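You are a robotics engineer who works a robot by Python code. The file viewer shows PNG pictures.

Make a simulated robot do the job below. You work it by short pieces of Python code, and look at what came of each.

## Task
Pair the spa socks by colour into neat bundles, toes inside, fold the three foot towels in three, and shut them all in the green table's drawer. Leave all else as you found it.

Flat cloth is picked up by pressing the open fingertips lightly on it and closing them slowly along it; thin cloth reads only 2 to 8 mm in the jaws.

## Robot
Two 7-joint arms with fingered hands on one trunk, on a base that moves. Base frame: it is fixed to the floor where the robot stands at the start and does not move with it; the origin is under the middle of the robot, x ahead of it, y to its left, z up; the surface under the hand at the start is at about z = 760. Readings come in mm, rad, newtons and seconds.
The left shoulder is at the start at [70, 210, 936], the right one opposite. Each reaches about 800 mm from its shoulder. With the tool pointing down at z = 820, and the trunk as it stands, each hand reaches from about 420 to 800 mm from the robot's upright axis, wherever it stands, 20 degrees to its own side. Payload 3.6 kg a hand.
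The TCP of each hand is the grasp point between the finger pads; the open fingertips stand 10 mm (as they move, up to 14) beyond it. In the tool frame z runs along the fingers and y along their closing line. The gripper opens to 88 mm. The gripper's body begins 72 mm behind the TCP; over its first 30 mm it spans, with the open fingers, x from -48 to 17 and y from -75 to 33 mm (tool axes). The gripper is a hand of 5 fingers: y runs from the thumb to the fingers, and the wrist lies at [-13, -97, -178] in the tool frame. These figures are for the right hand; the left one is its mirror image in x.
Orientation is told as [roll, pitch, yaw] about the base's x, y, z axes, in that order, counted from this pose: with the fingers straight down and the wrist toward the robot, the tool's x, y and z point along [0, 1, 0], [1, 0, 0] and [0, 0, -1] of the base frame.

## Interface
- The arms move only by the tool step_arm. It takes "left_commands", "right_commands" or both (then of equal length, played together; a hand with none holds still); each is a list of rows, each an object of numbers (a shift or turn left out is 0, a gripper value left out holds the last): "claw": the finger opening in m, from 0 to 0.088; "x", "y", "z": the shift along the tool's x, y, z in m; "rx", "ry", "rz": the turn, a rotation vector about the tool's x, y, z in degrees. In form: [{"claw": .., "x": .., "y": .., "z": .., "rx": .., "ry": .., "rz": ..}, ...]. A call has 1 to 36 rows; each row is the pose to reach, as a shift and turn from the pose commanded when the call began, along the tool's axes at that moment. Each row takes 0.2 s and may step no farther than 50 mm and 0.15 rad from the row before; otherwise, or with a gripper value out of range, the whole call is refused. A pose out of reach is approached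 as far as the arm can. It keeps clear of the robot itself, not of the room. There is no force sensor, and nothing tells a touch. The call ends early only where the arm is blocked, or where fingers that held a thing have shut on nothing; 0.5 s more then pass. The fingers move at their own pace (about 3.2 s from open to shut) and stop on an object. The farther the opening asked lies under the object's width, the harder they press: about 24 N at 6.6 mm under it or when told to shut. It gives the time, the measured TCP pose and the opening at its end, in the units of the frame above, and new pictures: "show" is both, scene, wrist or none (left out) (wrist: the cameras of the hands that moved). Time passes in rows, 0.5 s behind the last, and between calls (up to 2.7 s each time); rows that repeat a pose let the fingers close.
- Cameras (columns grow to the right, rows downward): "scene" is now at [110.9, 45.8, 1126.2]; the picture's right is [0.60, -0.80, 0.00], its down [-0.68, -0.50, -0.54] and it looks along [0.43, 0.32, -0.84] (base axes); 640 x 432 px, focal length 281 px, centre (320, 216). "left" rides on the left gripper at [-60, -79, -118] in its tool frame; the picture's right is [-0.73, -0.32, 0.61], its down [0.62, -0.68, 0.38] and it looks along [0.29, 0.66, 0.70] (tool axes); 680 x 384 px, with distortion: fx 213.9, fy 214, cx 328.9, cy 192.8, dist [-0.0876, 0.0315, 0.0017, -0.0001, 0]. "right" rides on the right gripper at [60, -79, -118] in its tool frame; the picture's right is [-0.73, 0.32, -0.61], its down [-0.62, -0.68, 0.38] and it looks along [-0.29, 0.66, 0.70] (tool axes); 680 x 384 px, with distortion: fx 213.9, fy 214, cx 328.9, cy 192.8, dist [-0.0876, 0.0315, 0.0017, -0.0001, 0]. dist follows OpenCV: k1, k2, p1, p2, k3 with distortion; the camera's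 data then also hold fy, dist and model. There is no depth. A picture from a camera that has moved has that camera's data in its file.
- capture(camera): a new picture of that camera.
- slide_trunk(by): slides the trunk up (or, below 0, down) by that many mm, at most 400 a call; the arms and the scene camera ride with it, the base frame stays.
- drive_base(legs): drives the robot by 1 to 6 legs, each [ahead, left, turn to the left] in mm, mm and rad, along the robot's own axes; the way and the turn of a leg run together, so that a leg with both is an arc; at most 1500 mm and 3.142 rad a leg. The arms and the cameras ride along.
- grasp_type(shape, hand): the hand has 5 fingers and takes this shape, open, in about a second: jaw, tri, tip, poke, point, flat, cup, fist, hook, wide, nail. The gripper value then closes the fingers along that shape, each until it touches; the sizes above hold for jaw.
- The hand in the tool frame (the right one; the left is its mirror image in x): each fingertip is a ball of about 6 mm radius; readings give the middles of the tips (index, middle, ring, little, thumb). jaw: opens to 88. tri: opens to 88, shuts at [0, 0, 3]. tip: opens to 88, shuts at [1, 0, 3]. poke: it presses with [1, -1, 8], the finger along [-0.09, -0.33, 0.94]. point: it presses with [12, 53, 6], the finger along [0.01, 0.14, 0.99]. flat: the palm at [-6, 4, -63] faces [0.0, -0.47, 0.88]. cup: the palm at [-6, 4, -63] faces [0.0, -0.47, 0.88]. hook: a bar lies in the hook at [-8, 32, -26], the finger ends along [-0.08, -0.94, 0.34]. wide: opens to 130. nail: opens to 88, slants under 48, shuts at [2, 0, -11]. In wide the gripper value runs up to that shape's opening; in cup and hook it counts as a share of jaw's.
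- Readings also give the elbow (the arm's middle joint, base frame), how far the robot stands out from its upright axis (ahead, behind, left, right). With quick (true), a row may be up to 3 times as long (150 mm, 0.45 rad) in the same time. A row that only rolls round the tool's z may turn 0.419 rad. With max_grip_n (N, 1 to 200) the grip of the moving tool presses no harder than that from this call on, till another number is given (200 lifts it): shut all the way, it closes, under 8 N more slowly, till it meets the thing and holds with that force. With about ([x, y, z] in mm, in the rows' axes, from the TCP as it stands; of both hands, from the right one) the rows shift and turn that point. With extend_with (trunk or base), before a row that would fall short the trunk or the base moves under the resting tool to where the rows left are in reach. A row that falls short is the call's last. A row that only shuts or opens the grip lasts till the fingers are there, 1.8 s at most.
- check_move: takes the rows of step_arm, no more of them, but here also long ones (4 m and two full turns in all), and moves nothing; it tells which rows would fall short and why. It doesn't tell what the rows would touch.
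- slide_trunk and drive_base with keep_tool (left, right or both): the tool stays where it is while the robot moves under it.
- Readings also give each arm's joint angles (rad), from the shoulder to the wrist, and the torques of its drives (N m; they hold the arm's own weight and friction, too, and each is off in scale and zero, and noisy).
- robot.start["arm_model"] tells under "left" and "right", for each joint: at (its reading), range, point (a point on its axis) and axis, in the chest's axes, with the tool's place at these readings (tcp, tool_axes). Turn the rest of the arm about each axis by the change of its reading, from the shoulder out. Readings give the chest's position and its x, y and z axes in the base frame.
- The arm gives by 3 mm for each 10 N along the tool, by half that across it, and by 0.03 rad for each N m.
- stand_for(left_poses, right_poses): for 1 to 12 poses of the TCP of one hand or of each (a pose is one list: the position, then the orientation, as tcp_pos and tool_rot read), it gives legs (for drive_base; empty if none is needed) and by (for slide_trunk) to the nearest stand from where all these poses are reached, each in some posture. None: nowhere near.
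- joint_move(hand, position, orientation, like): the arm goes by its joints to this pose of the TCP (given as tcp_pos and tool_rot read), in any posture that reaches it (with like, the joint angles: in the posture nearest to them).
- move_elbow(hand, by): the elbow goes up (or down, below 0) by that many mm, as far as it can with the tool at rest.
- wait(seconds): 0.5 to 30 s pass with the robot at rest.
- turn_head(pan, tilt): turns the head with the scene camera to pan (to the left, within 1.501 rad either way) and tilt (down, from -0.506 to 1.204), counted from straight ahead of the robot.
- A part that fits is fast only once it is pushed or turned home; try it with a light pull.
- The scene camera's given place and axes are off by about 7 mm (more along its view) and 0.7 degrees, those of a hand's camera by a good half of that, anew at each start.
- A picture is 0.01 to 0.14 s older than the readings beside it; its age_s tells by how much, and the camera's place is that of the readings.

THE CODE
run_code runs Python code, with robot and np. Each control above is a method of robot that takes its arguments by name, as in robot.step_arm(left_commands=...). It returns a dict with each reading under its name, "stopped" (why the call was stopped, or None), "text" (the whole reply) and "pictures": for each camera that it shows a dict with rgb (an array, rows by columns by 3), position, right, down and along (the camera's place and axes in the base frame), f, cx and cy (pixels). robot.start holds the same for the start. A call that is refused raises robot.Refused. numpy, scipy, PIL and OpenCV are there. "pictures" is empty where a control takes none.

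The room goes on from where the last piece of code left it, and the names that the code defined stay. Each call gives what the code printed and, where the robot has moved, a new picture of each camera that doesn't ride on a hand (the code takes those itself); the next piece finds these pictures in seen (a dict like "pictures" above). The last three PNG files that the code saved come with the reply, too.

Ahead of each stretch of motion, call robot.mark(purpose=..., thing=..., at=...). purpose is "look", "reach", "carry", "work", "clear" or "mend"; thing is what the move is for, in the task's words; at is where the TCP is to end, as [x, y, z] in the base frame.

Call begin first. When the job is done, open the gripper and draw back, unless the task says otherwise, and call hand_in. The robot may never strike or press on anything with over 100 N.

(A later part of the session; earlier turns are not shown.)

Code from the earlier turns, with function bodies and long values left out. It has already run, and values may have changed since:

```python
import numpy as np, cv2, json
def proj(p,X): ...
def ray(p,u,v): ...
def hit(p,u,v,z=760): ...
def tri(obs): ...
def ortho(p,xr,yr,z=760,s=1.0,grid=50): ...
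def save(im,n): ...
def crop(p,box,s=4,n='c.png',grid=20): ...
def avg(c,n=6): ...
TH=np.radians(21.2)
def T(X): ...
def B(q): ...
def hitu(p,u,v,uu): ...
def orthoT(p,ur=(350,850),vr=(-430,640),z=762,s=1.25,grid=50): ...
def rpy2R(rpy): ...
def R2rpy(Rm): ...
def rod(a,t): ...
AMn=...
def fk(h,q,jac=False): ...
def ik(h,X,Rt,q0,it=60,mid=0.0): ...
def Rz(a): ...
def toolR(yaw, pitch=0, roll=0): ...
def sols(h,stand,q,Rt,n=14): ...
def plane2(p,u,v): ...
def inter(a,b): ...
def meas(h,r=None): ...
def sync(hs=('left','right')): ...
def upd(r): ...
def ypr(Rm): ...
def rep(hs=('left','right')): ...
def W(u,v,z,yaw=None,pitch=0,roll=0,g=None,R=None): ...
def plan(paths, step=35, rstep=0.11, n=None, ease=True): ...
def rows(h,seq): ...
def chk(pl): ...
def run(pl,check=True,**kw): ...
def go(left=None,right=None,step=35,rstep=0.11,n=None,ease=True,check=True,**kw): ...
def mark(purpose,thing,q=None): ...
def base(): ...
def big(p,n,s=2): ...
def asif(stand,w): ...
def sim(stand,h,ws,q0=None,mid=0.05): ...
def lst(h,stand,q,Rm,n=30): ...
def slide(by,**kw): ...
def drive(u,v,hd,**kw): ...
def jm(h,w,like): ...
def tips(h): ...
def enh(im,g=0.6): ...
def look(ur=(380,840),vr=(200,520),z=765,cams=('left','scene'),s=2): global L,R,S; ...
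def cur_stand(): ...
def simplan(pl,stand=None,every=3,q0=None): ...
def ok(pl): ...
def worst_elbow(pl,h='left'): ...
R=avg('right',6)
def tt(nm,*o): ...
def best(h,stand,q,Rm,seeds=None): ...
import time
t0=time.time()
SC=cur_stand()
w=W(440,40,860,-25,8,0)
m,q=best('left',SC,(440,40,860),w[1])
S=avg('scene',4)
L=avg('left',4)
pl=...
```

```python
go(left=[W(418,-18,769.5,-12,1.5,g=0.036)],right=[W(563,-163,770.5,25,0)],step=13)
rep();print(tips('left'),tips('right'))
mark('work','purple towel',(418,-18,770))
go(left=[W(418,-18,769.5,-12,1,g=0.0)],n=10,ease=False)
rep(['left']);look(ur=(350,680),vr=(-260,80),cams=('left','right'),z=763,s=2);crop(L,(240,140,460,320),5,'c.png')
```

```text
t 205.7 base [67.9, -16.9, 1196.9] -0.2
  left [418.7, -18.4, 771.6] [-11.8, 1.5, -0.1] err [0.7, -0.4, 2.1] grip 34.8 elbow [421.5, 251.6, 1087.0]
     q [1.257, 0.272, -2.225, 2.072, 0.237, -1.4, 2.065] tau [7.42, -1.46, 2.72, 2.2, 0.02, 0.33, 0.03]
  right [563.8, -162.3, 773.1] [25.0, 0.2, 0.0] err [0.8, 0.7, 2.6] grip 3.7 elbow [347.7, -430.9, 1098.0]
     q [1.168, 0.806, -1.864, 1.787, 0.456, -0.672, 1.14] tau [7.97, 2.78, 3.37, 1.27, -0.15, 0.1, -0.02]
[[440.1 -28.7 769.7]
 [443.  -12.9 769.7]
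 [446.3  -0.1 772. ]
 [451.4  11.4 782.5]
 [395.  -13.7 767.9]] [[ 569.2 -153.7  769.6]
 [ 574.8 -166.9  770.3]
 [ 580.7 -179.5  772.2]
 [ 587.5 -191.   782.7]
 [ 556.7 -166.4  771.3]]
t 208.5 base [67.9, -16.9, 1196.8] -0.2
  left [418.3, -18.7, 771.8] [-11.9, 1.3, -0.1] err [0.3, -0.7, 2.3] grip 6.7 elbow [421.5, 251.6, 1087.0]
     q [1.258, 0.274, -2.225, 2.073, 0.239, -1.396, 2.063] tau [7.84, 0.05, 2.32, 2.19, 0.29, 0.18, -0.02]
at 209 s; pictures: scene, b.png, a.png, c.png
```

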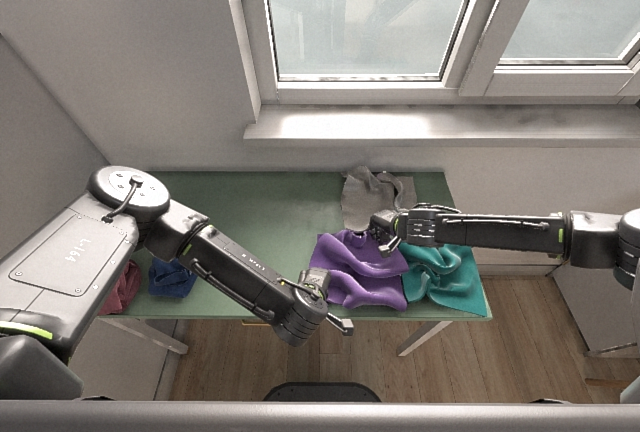

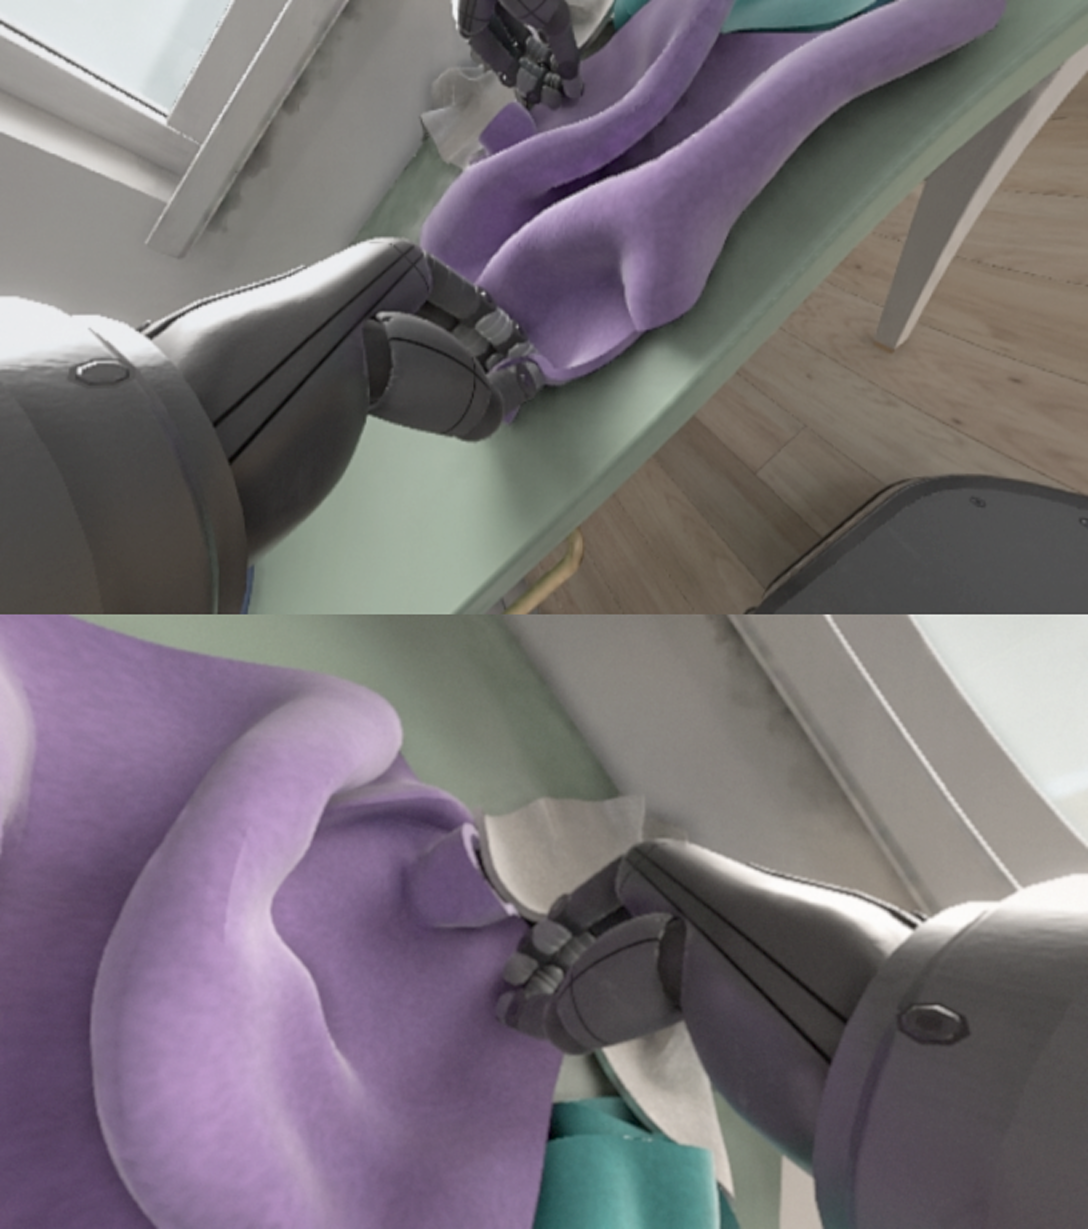

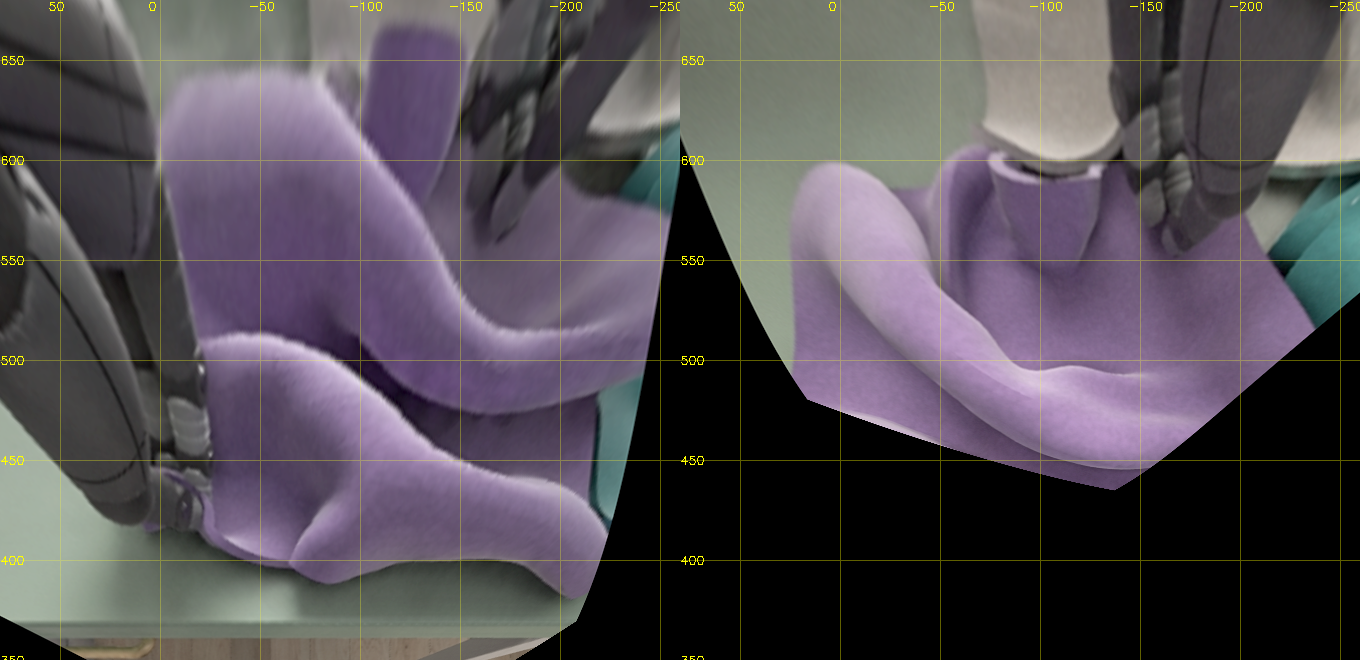

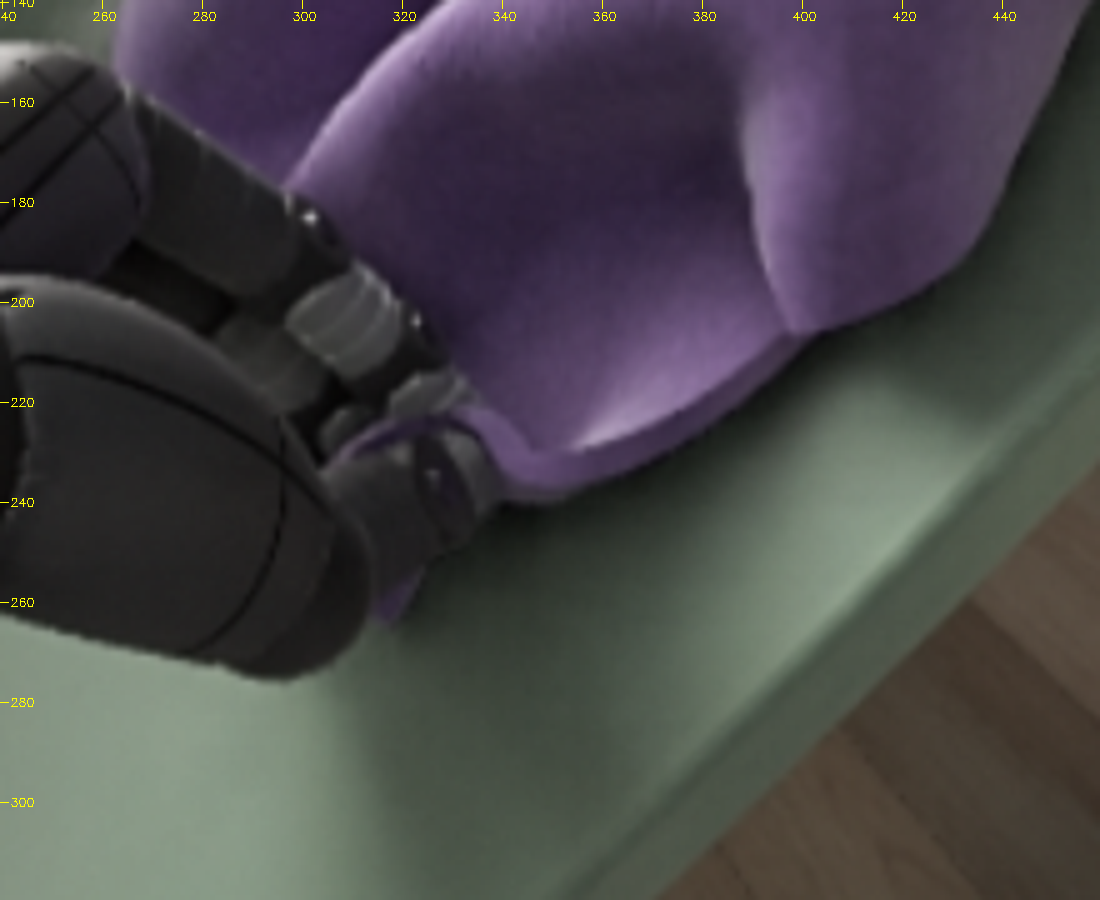

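```python
mark('work','purple towel',(375,222,785))
pl=plan({'left':[W(412,100,780,-18,8),W(392,190,784,-22,14),W(375,222,786,-25,18)],'right':[W(550,-75,771.3,28,0),W(575,0,771.3,30,0),W(650,15,771.3,30,0)]},step=22);print(chk(pl),worst_elbow(pl))
run(pl);rep()
def look2(ur=(330,830),vr=(-250,400),z=763,s=1.9,hand=True):
    global L,R,S
    S=avg('scene',3);save(orthoT(S,ur,vr,s=s,z=z),'a.png')
    if hand:
        L=avg('left',2);R=avg('right',2);save(cv2.resize(enh(np.vstack([L['rgb'],R['rgb']]),0.75),None,fx=1.6,fy=1.6,interpolation=cv2.INTER_CUBIC),'b.png')
look2()
```

```text
every row is in reach 491
t 212.9 base [67.9, -16.9, 1197.3] -0.2
  left [374.8, 222.5, 786.0] [-24.8, 17.8, -0.0] err [-0.2, 0.5, 0.0] grip 5.9 elbow [191.1, 490.0, 1137.0]
     q [0.885, 1.4, -2.126, 2.262, -0.944, -0.73, 1.995] tau [2.89, 5.32, 2.04, 2.92, -0.38, -0.31, 0.05]
  right [650.7, 16.3, 772.7] [29.9, -0.0, -0.1] err [0.7, 1.3, 1.4] grip 0.7 elbow [420.2, -260.6, 1079.0]
     q [1.199, 0.192, -1.824, 1.169, 0.782, -0.644, 0.913] tau [10.69, 1.34, 3.49, 0.55, -0.41, 0.0, -0.08]
at 213 s; pictures: scene, a.png, b.png
```

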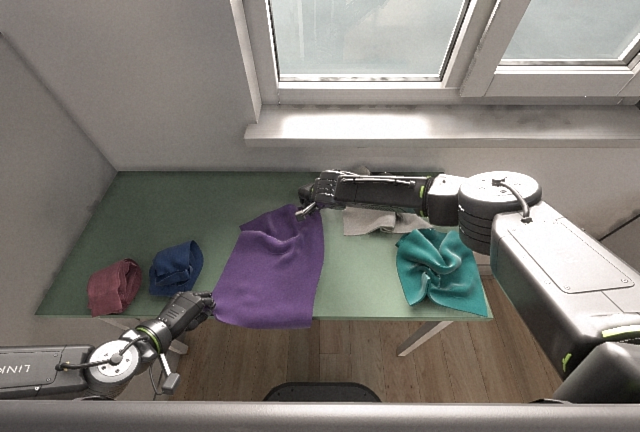

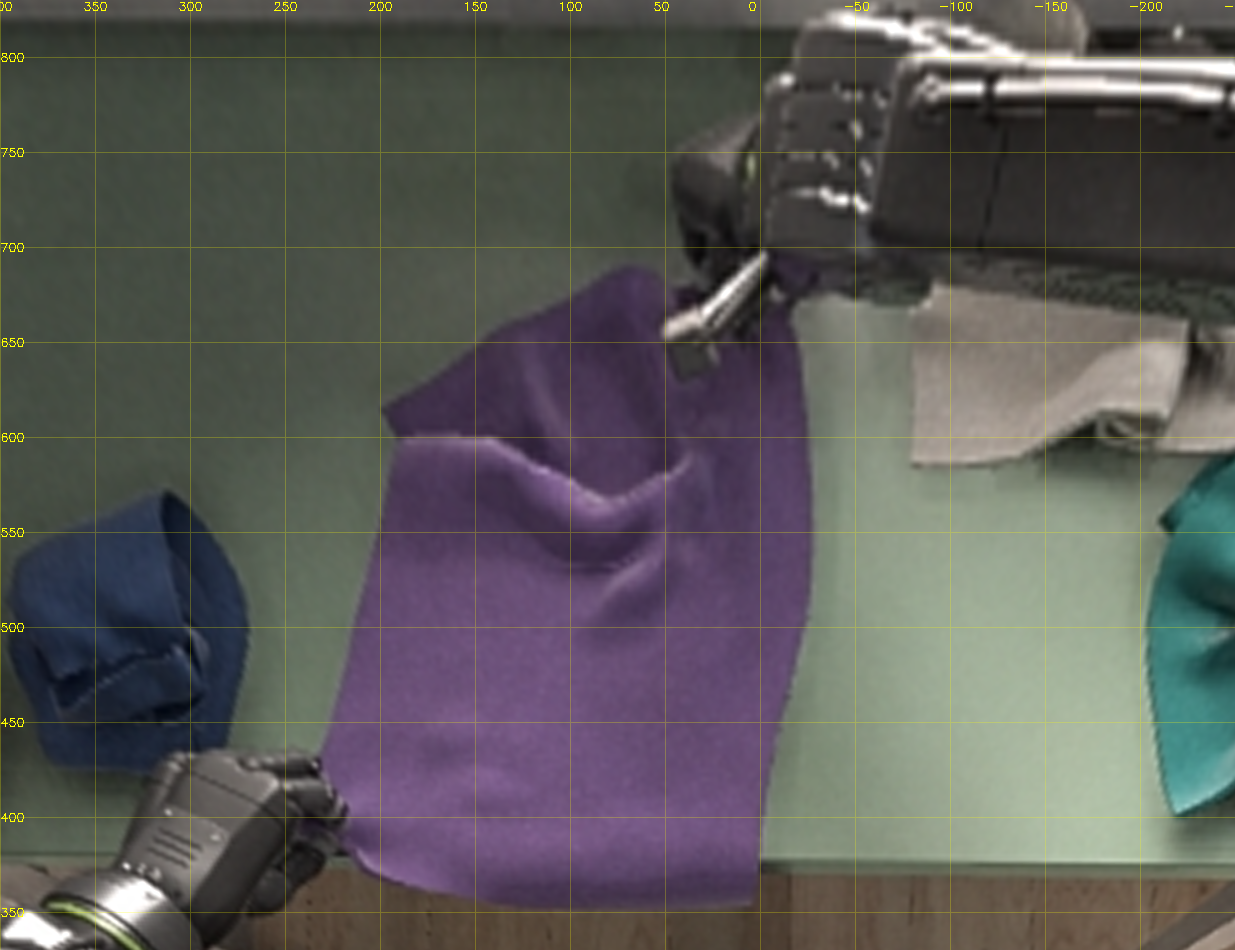

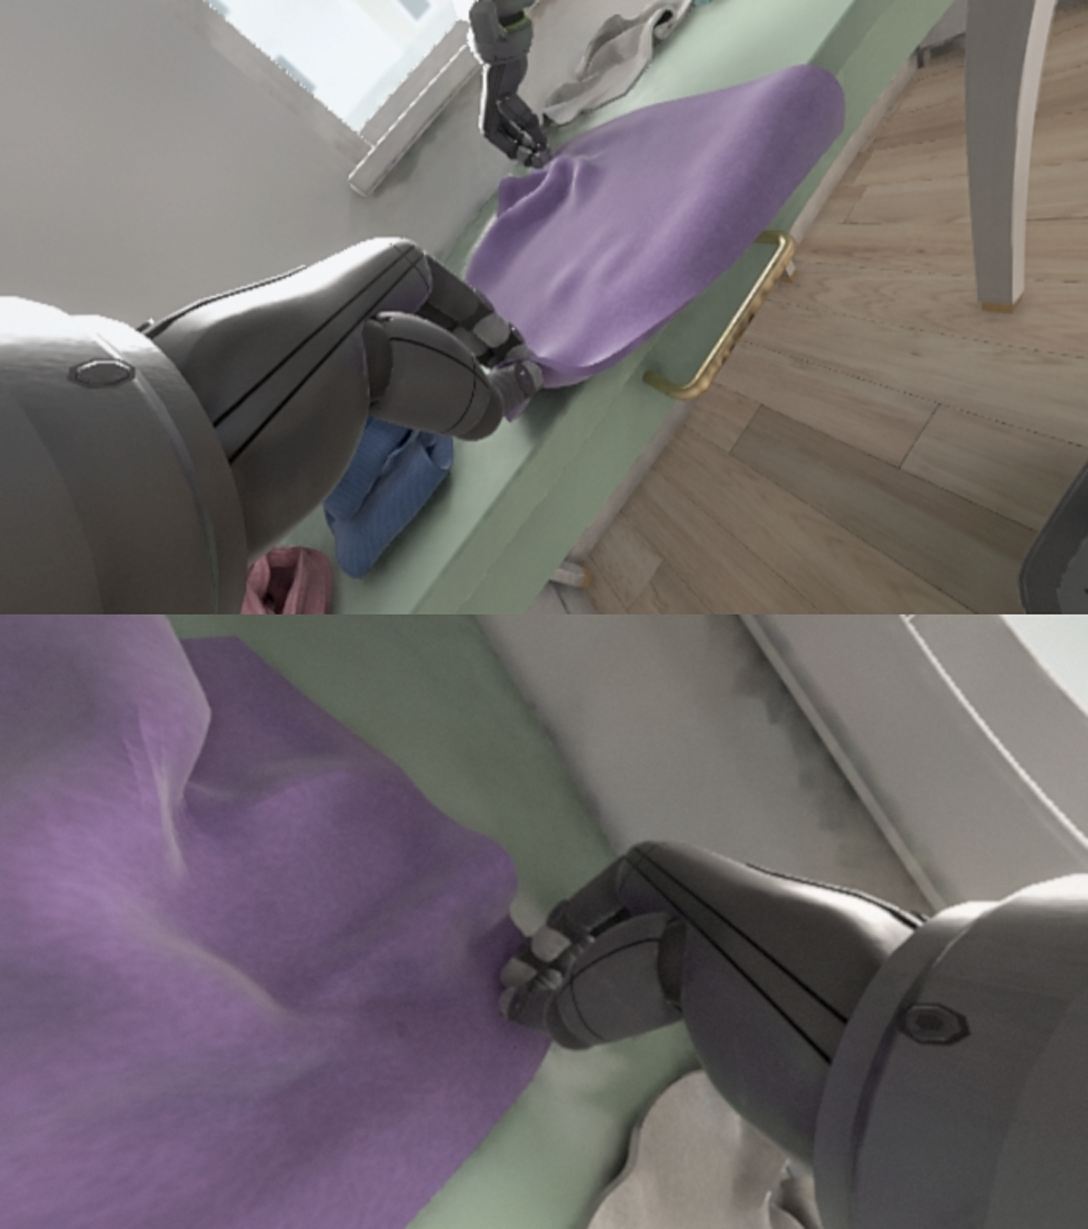

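```python
pl=plan({'left':[W(432,224,784,-20,14)],'right':[W(716,14,771.3,28,0)]},step=20);print(chk(pl))
run(pl);rep();look2()
```

```text
every row is in reach
t 214.6 base [67.9, -16.9, 1197.3] -0.2
  left [431.9, 223.6, 784.1] [-19.9, 14.0, -0.1] err [-0.1, -0.4, 0.1] grip 5.5 elbow [221.1, 481.6, 1129.0]
     q [0.991, 1.311, -2.049, 2.201, -0.564, -0.705, 1.829] tau [5.13, 4.32, 3.22, 2.8, -0.28, -0.21, -0.01]
  right [716.7, 14.5, 772.5] [28.0, -0.1, -0.1] err [0.7, 0.5, 1.2] grip 1.1 elbow [418.8, -197.8, 1074.0]
     q [1.173, -0.012, -1.759, 0.658, 1.173, -0.534, 0.438] tau [11.53, -1.44, 2.11, 0.06, -0.35, 0.38, 0.0]
at 215 s; pictures: scene, a.png, b.png
```

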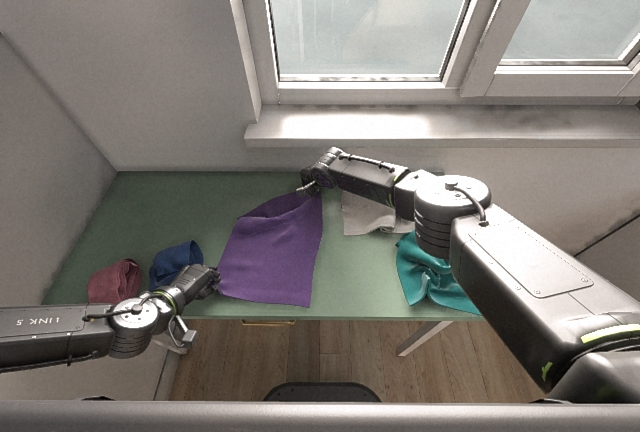

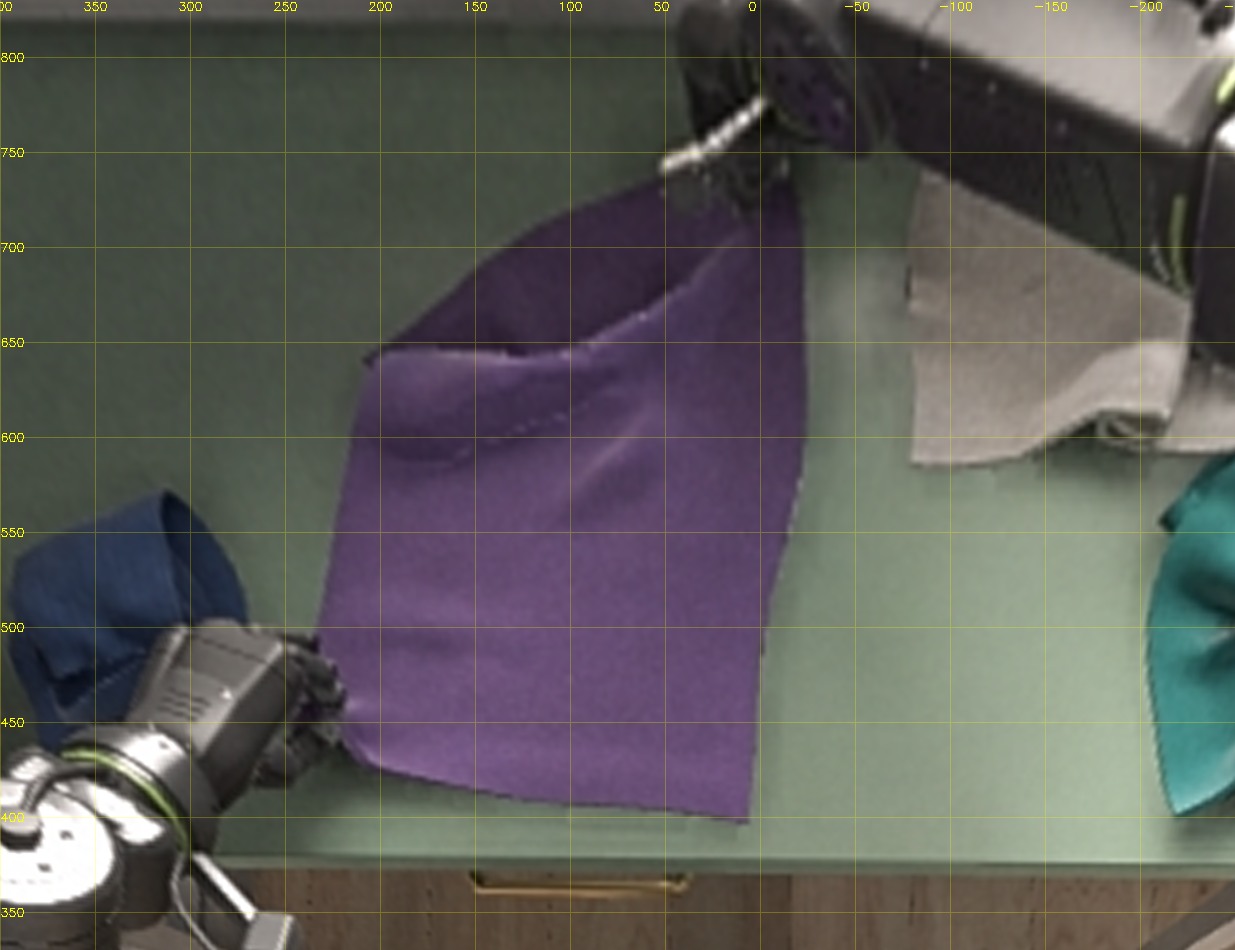

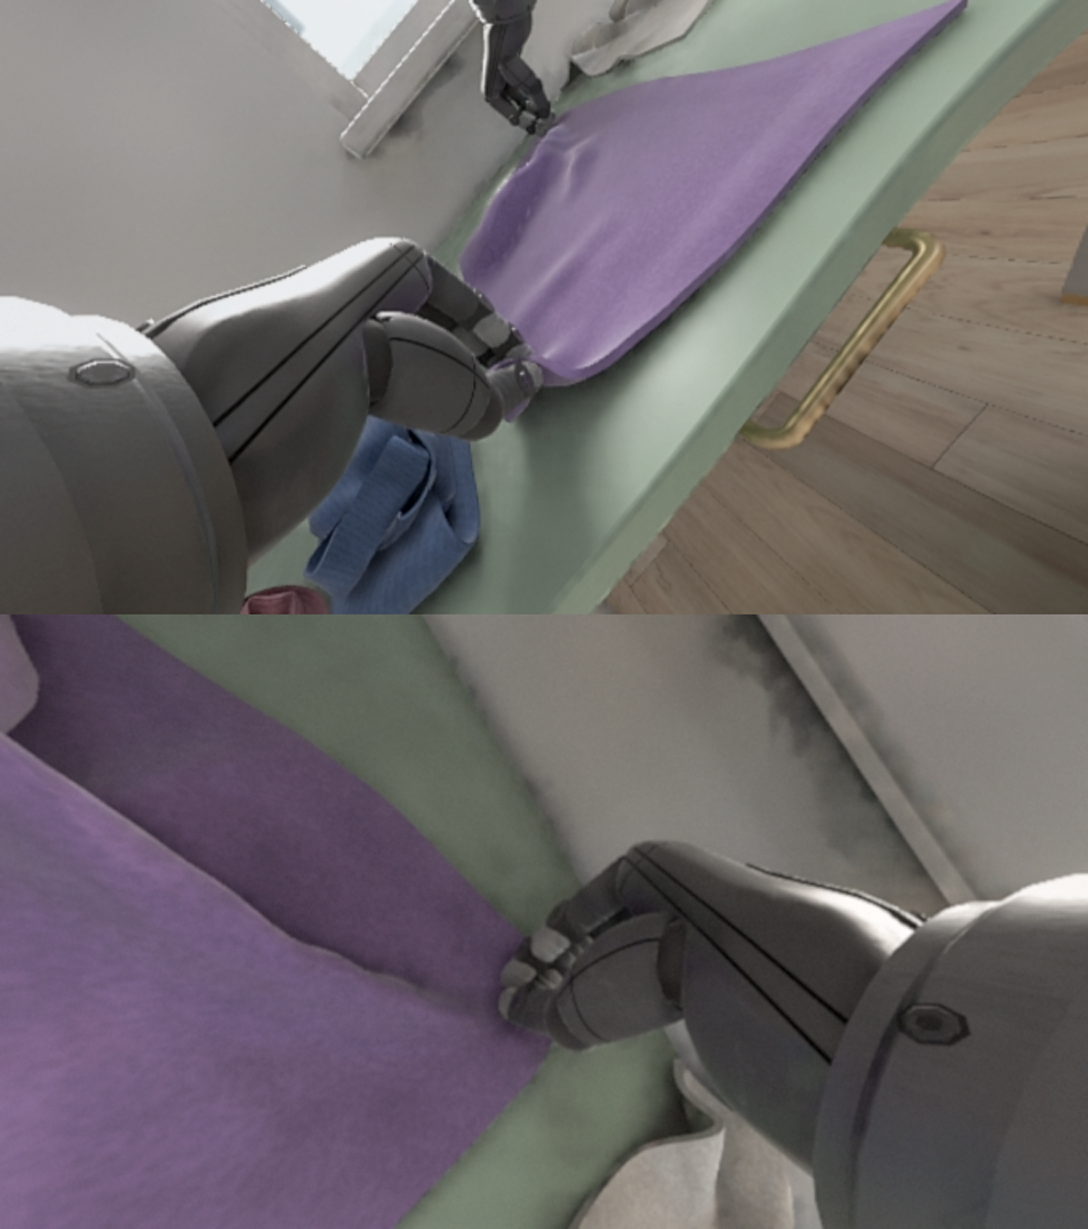

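```python
mark('reach','purple towel',(412,25,770))
pl=plan({'right':[W(700,12,805,26,0),W(520,15,835,18,2,g=0.03),W(413,25,797,12,1,g=0.036)]},step=38);print(chk(pl))
run(pl);rep(['right']);print(tips('right'));look(ur=(340,560),vr=(-80,260),cams=('right','scene'),z=762,s=2)
```

```text
every row is in reach
t 217.8 base [67.9, -16.9, 1197.8] -0.2
  right [413.0, 25.9, 797.4] [12.2, 1.2, -0.2] err [0.0, 0.9, 0.4] grip 36.3 elbow [436.6, -229.4, 1122.0]
     q [1.381, 0.075, -2.241, 2.051, 0.415, -1.415, 2.161] tau [9.48, 0.28, 4.13, 1.85, -0.54, -0.31, -0.03]
[[435.7  35.8 794.3]
 [438.7  22.1 795.2]
 [441.4   8.1 797.5]
 [445.   -3.2 807.8]
 [389.2  20.4 795.3]]
at 218 s; pictures: scene, b.png, a.png
```

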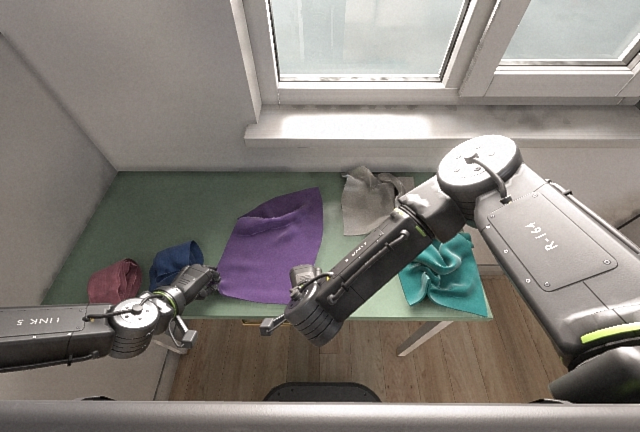

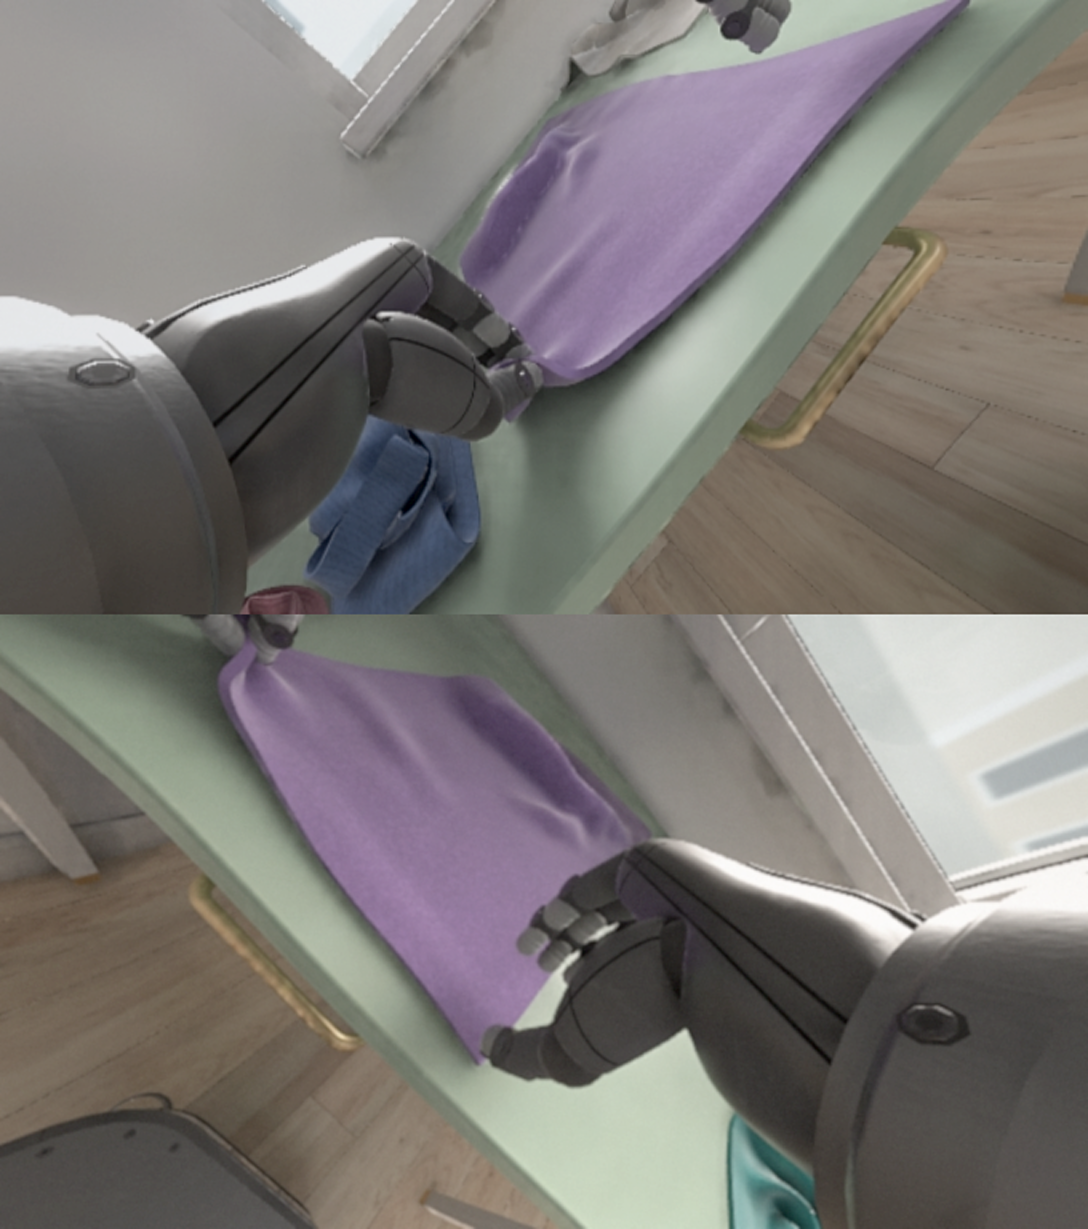

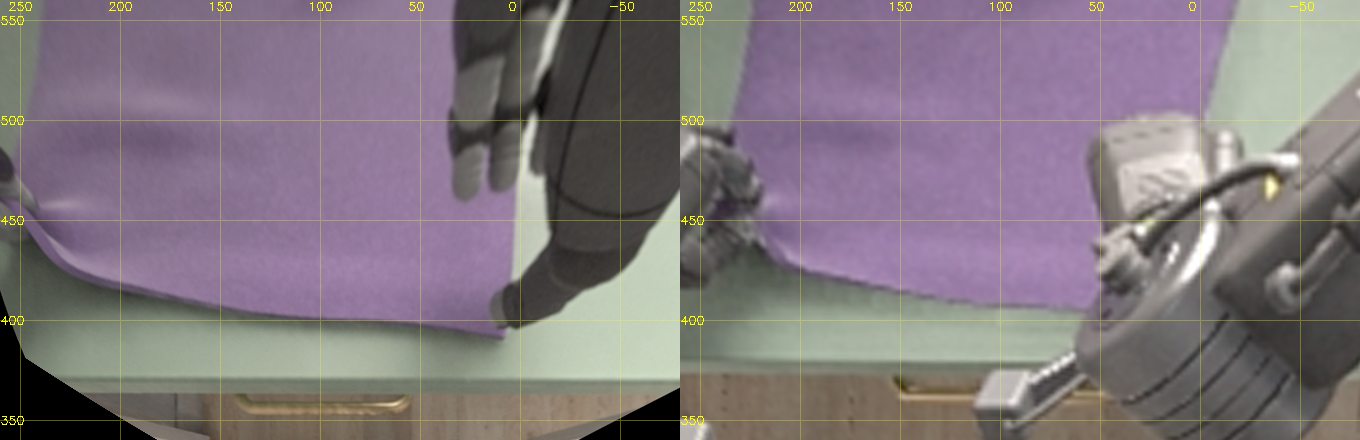

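```python
rep(['left','right'])
look2((350,830),(-420,620),762,1.2)
```

```text
t 217.8 base [67.9, -16.9, 1197.8] -0.2
  left [432.0, 223.8, 783.9] [-19.9, 14.0, -0.0] err [-0.0, -0.2, -0.1] grip 5.5 elbow [221.1, 481.6, 1130.0]
     q [0.99, 1.311, -2.051, 2.199, -0.567, -0.705, 1.833] tau [4.83, 4.89, 3.04, 2.93, -0.29, -0.15, 0.05]
  right [413.0, 25.9, 797.4] [12.2, 1.2, -0.2] err [0.0, 0.9, 0.4] grip 36.3 elbow [436.6, -229.4, 1122.0]
     q [1.381, 0.075, -2.241, 2.051, 0.415, -1.415, 2.161] tau [9.48, 0.28, 4.13, 1.85, -0.54, -0.31, -0.03]
at 218 s; pictures: a.png, b.png
```

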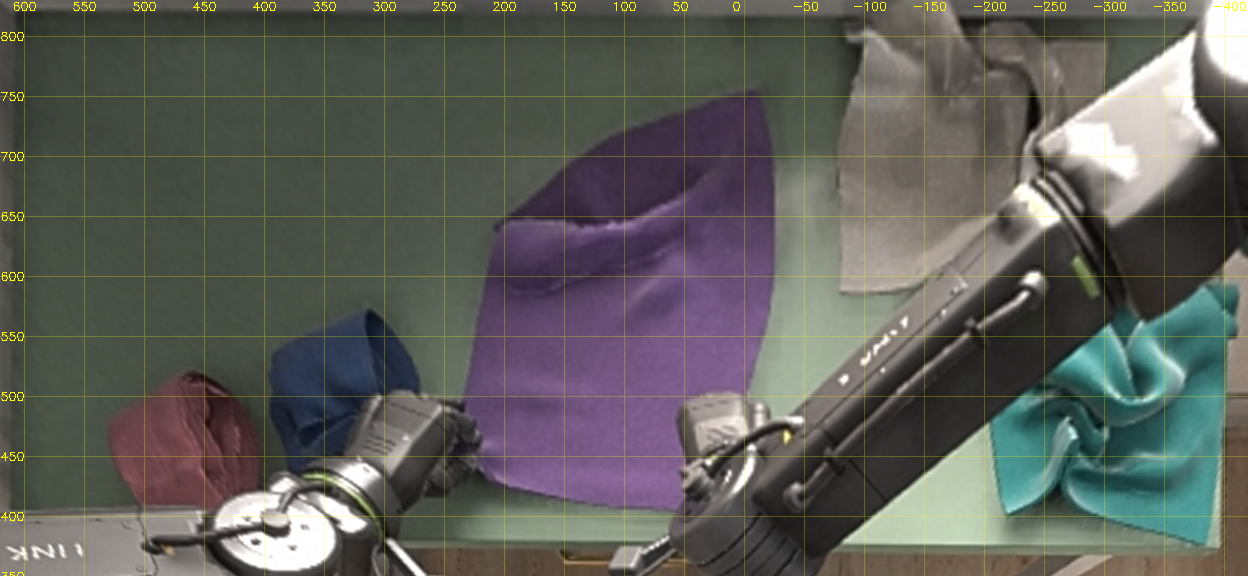

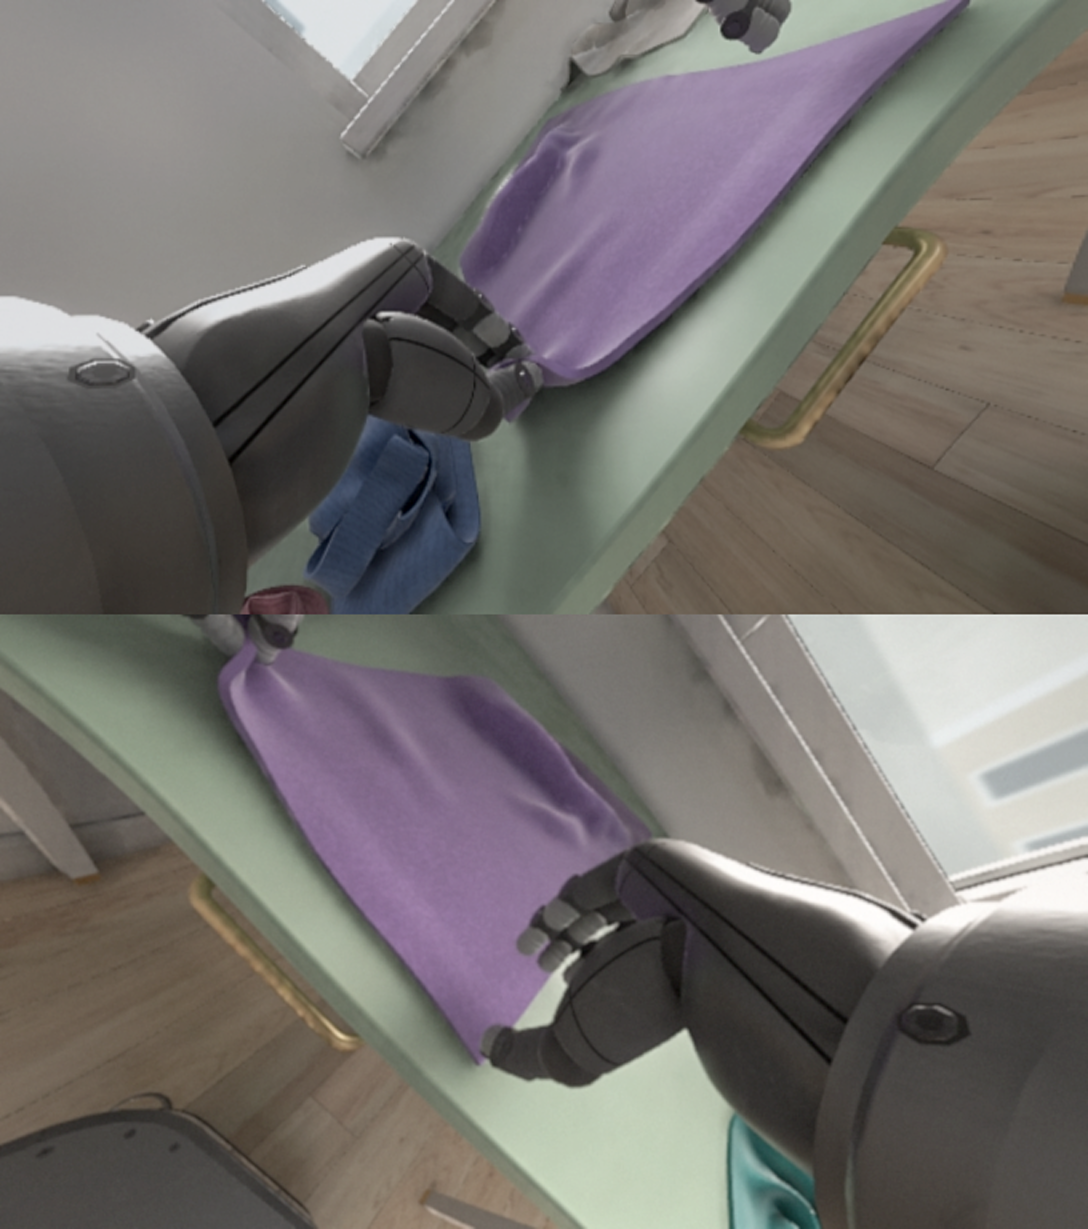

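```python
mark('work','purple foot towel',(410,25,769.5))
go(right=[W(410,25,769.5,12,1.5,g=0.036)],step=14)
rep(['right']);print(tips('right'))
go(right=[W(410,25,769.5,12,1.5,g=0.0)],n=10,ease=False)
rep(['right']);print(tips('right'))
look2((350,830),(-420,620),762,1.2)
```

```text
t 219.0 base [67.9, -16.9, 1198.0] -0.2
  right [410.8, 26.2, 771.8] [12.2, 1.8, 0.1] err [0.8, 1.2, 2.3] grip 37.0 elbow [431.0, -227.2, 1102.0]
     q [1.314, 0.065, -2.274, 1.986, 0.346, -1.4, 2.175] tau [7.45, -1.34, 2.38, 1.81, -0.07, 0.08, 0.03]
[[433.5  36.2 769. ]
 [437.1  22.4 769.3]
 [439.2   8.4 772. ]
 [442.7  -2.9 782.3]
 [387.   20.8 769.4]]
t 222.0 base [67.9, -16.9, 1197.9] -0.2
  right [410.1, 26.1, 771.5] [12.2, 1.7, 0.1] err [0.1, 1.1, 2.0] grip 8.5 elbow [431.0, -227.2, 1101.0]
     q [1.312, 0.065, -2.276, 1.986, 0.346, -1.4, 2.175] tau [8.13, -0.8, 2.91, 1.76, -0.22, -0.04, 0.0]
[[419.3  34.3 768.9]
 [421.5  19.6 769.7]
 [422.6   3.3 772. ]
 [424.6  -7.5 781.8]
 [407.   26.5 771.1]]
at 222 s; pictures: scene, a.png, b.png
```

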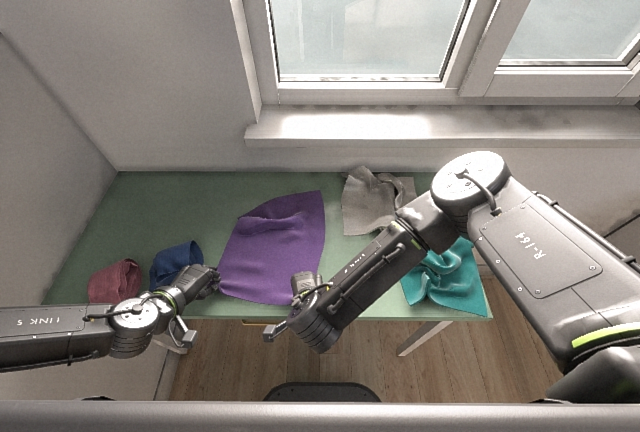

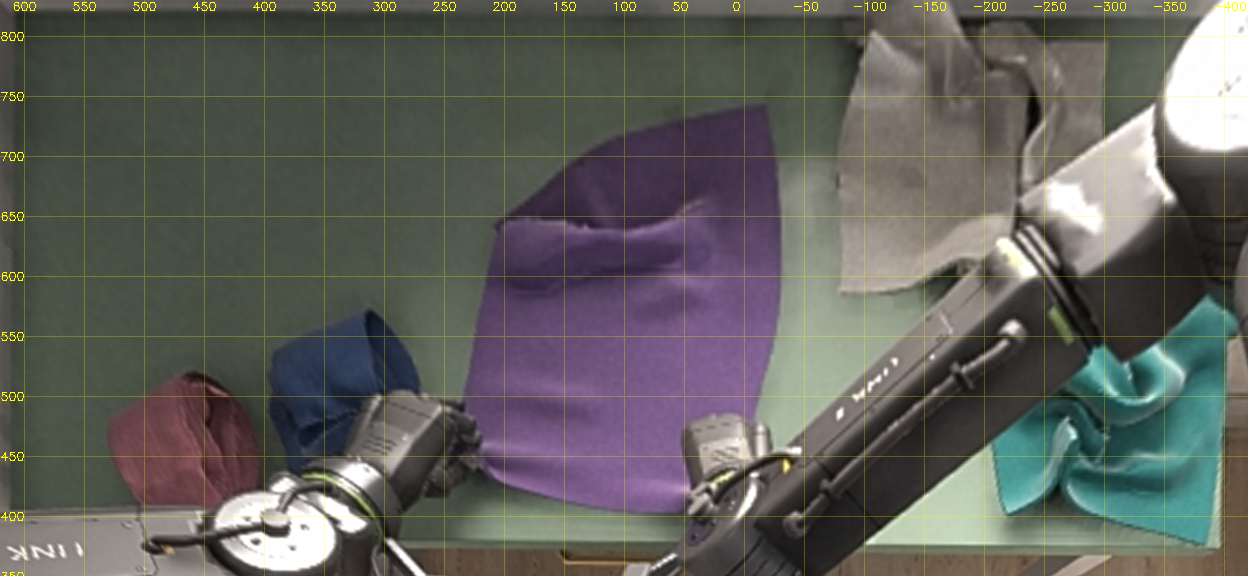

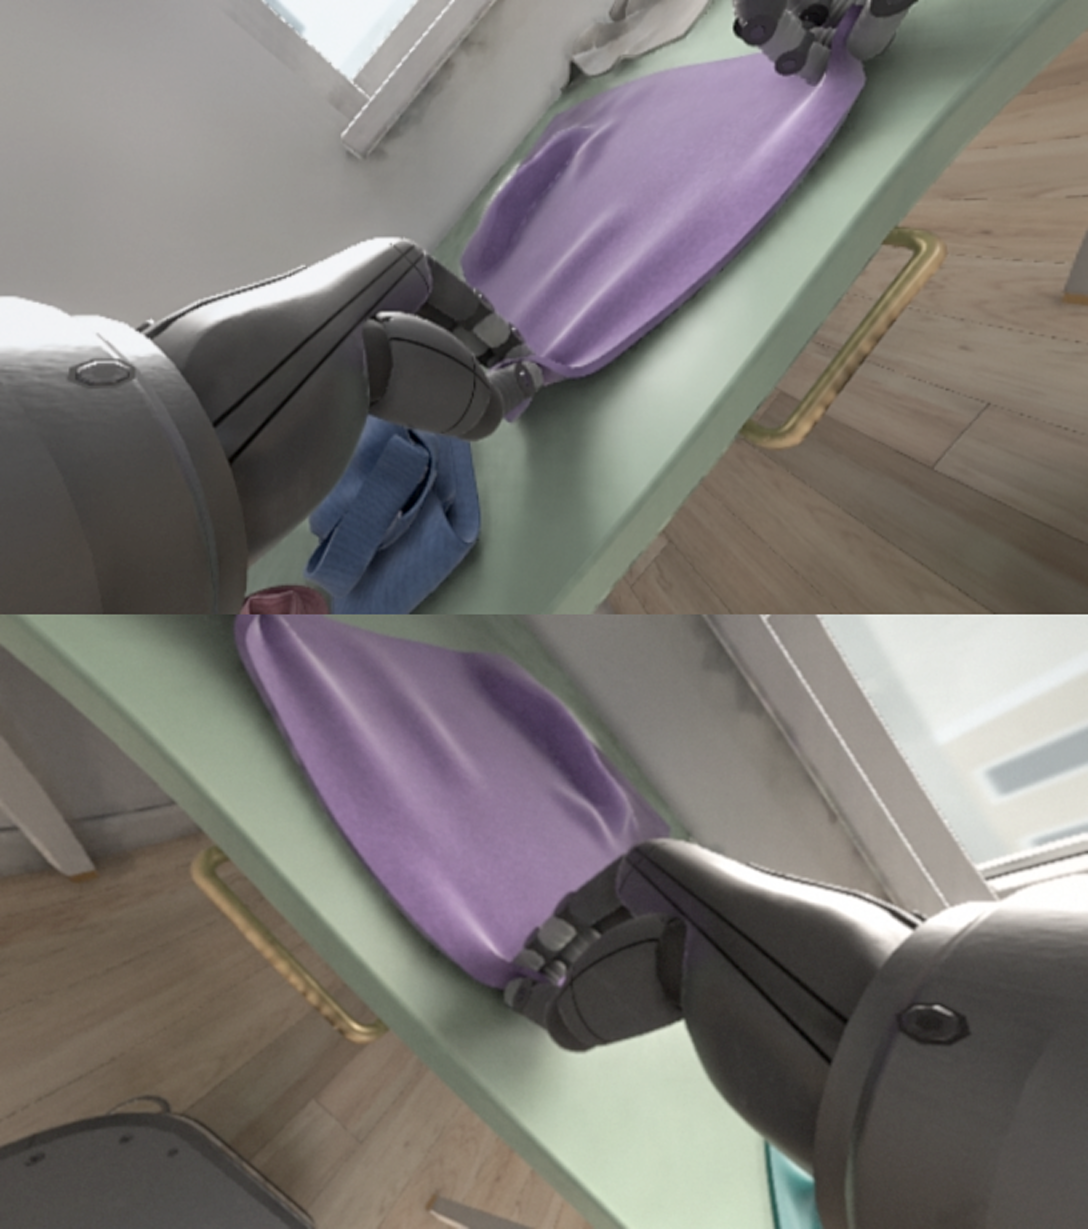

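```python
print(cur_stand())
```

```text
(np.float64(67.9), np.float64(-16.9), np.float64(-0.22974469821187155), 261.9000000000001)
at 222 s; pictures: none, as the robot has not moved
```

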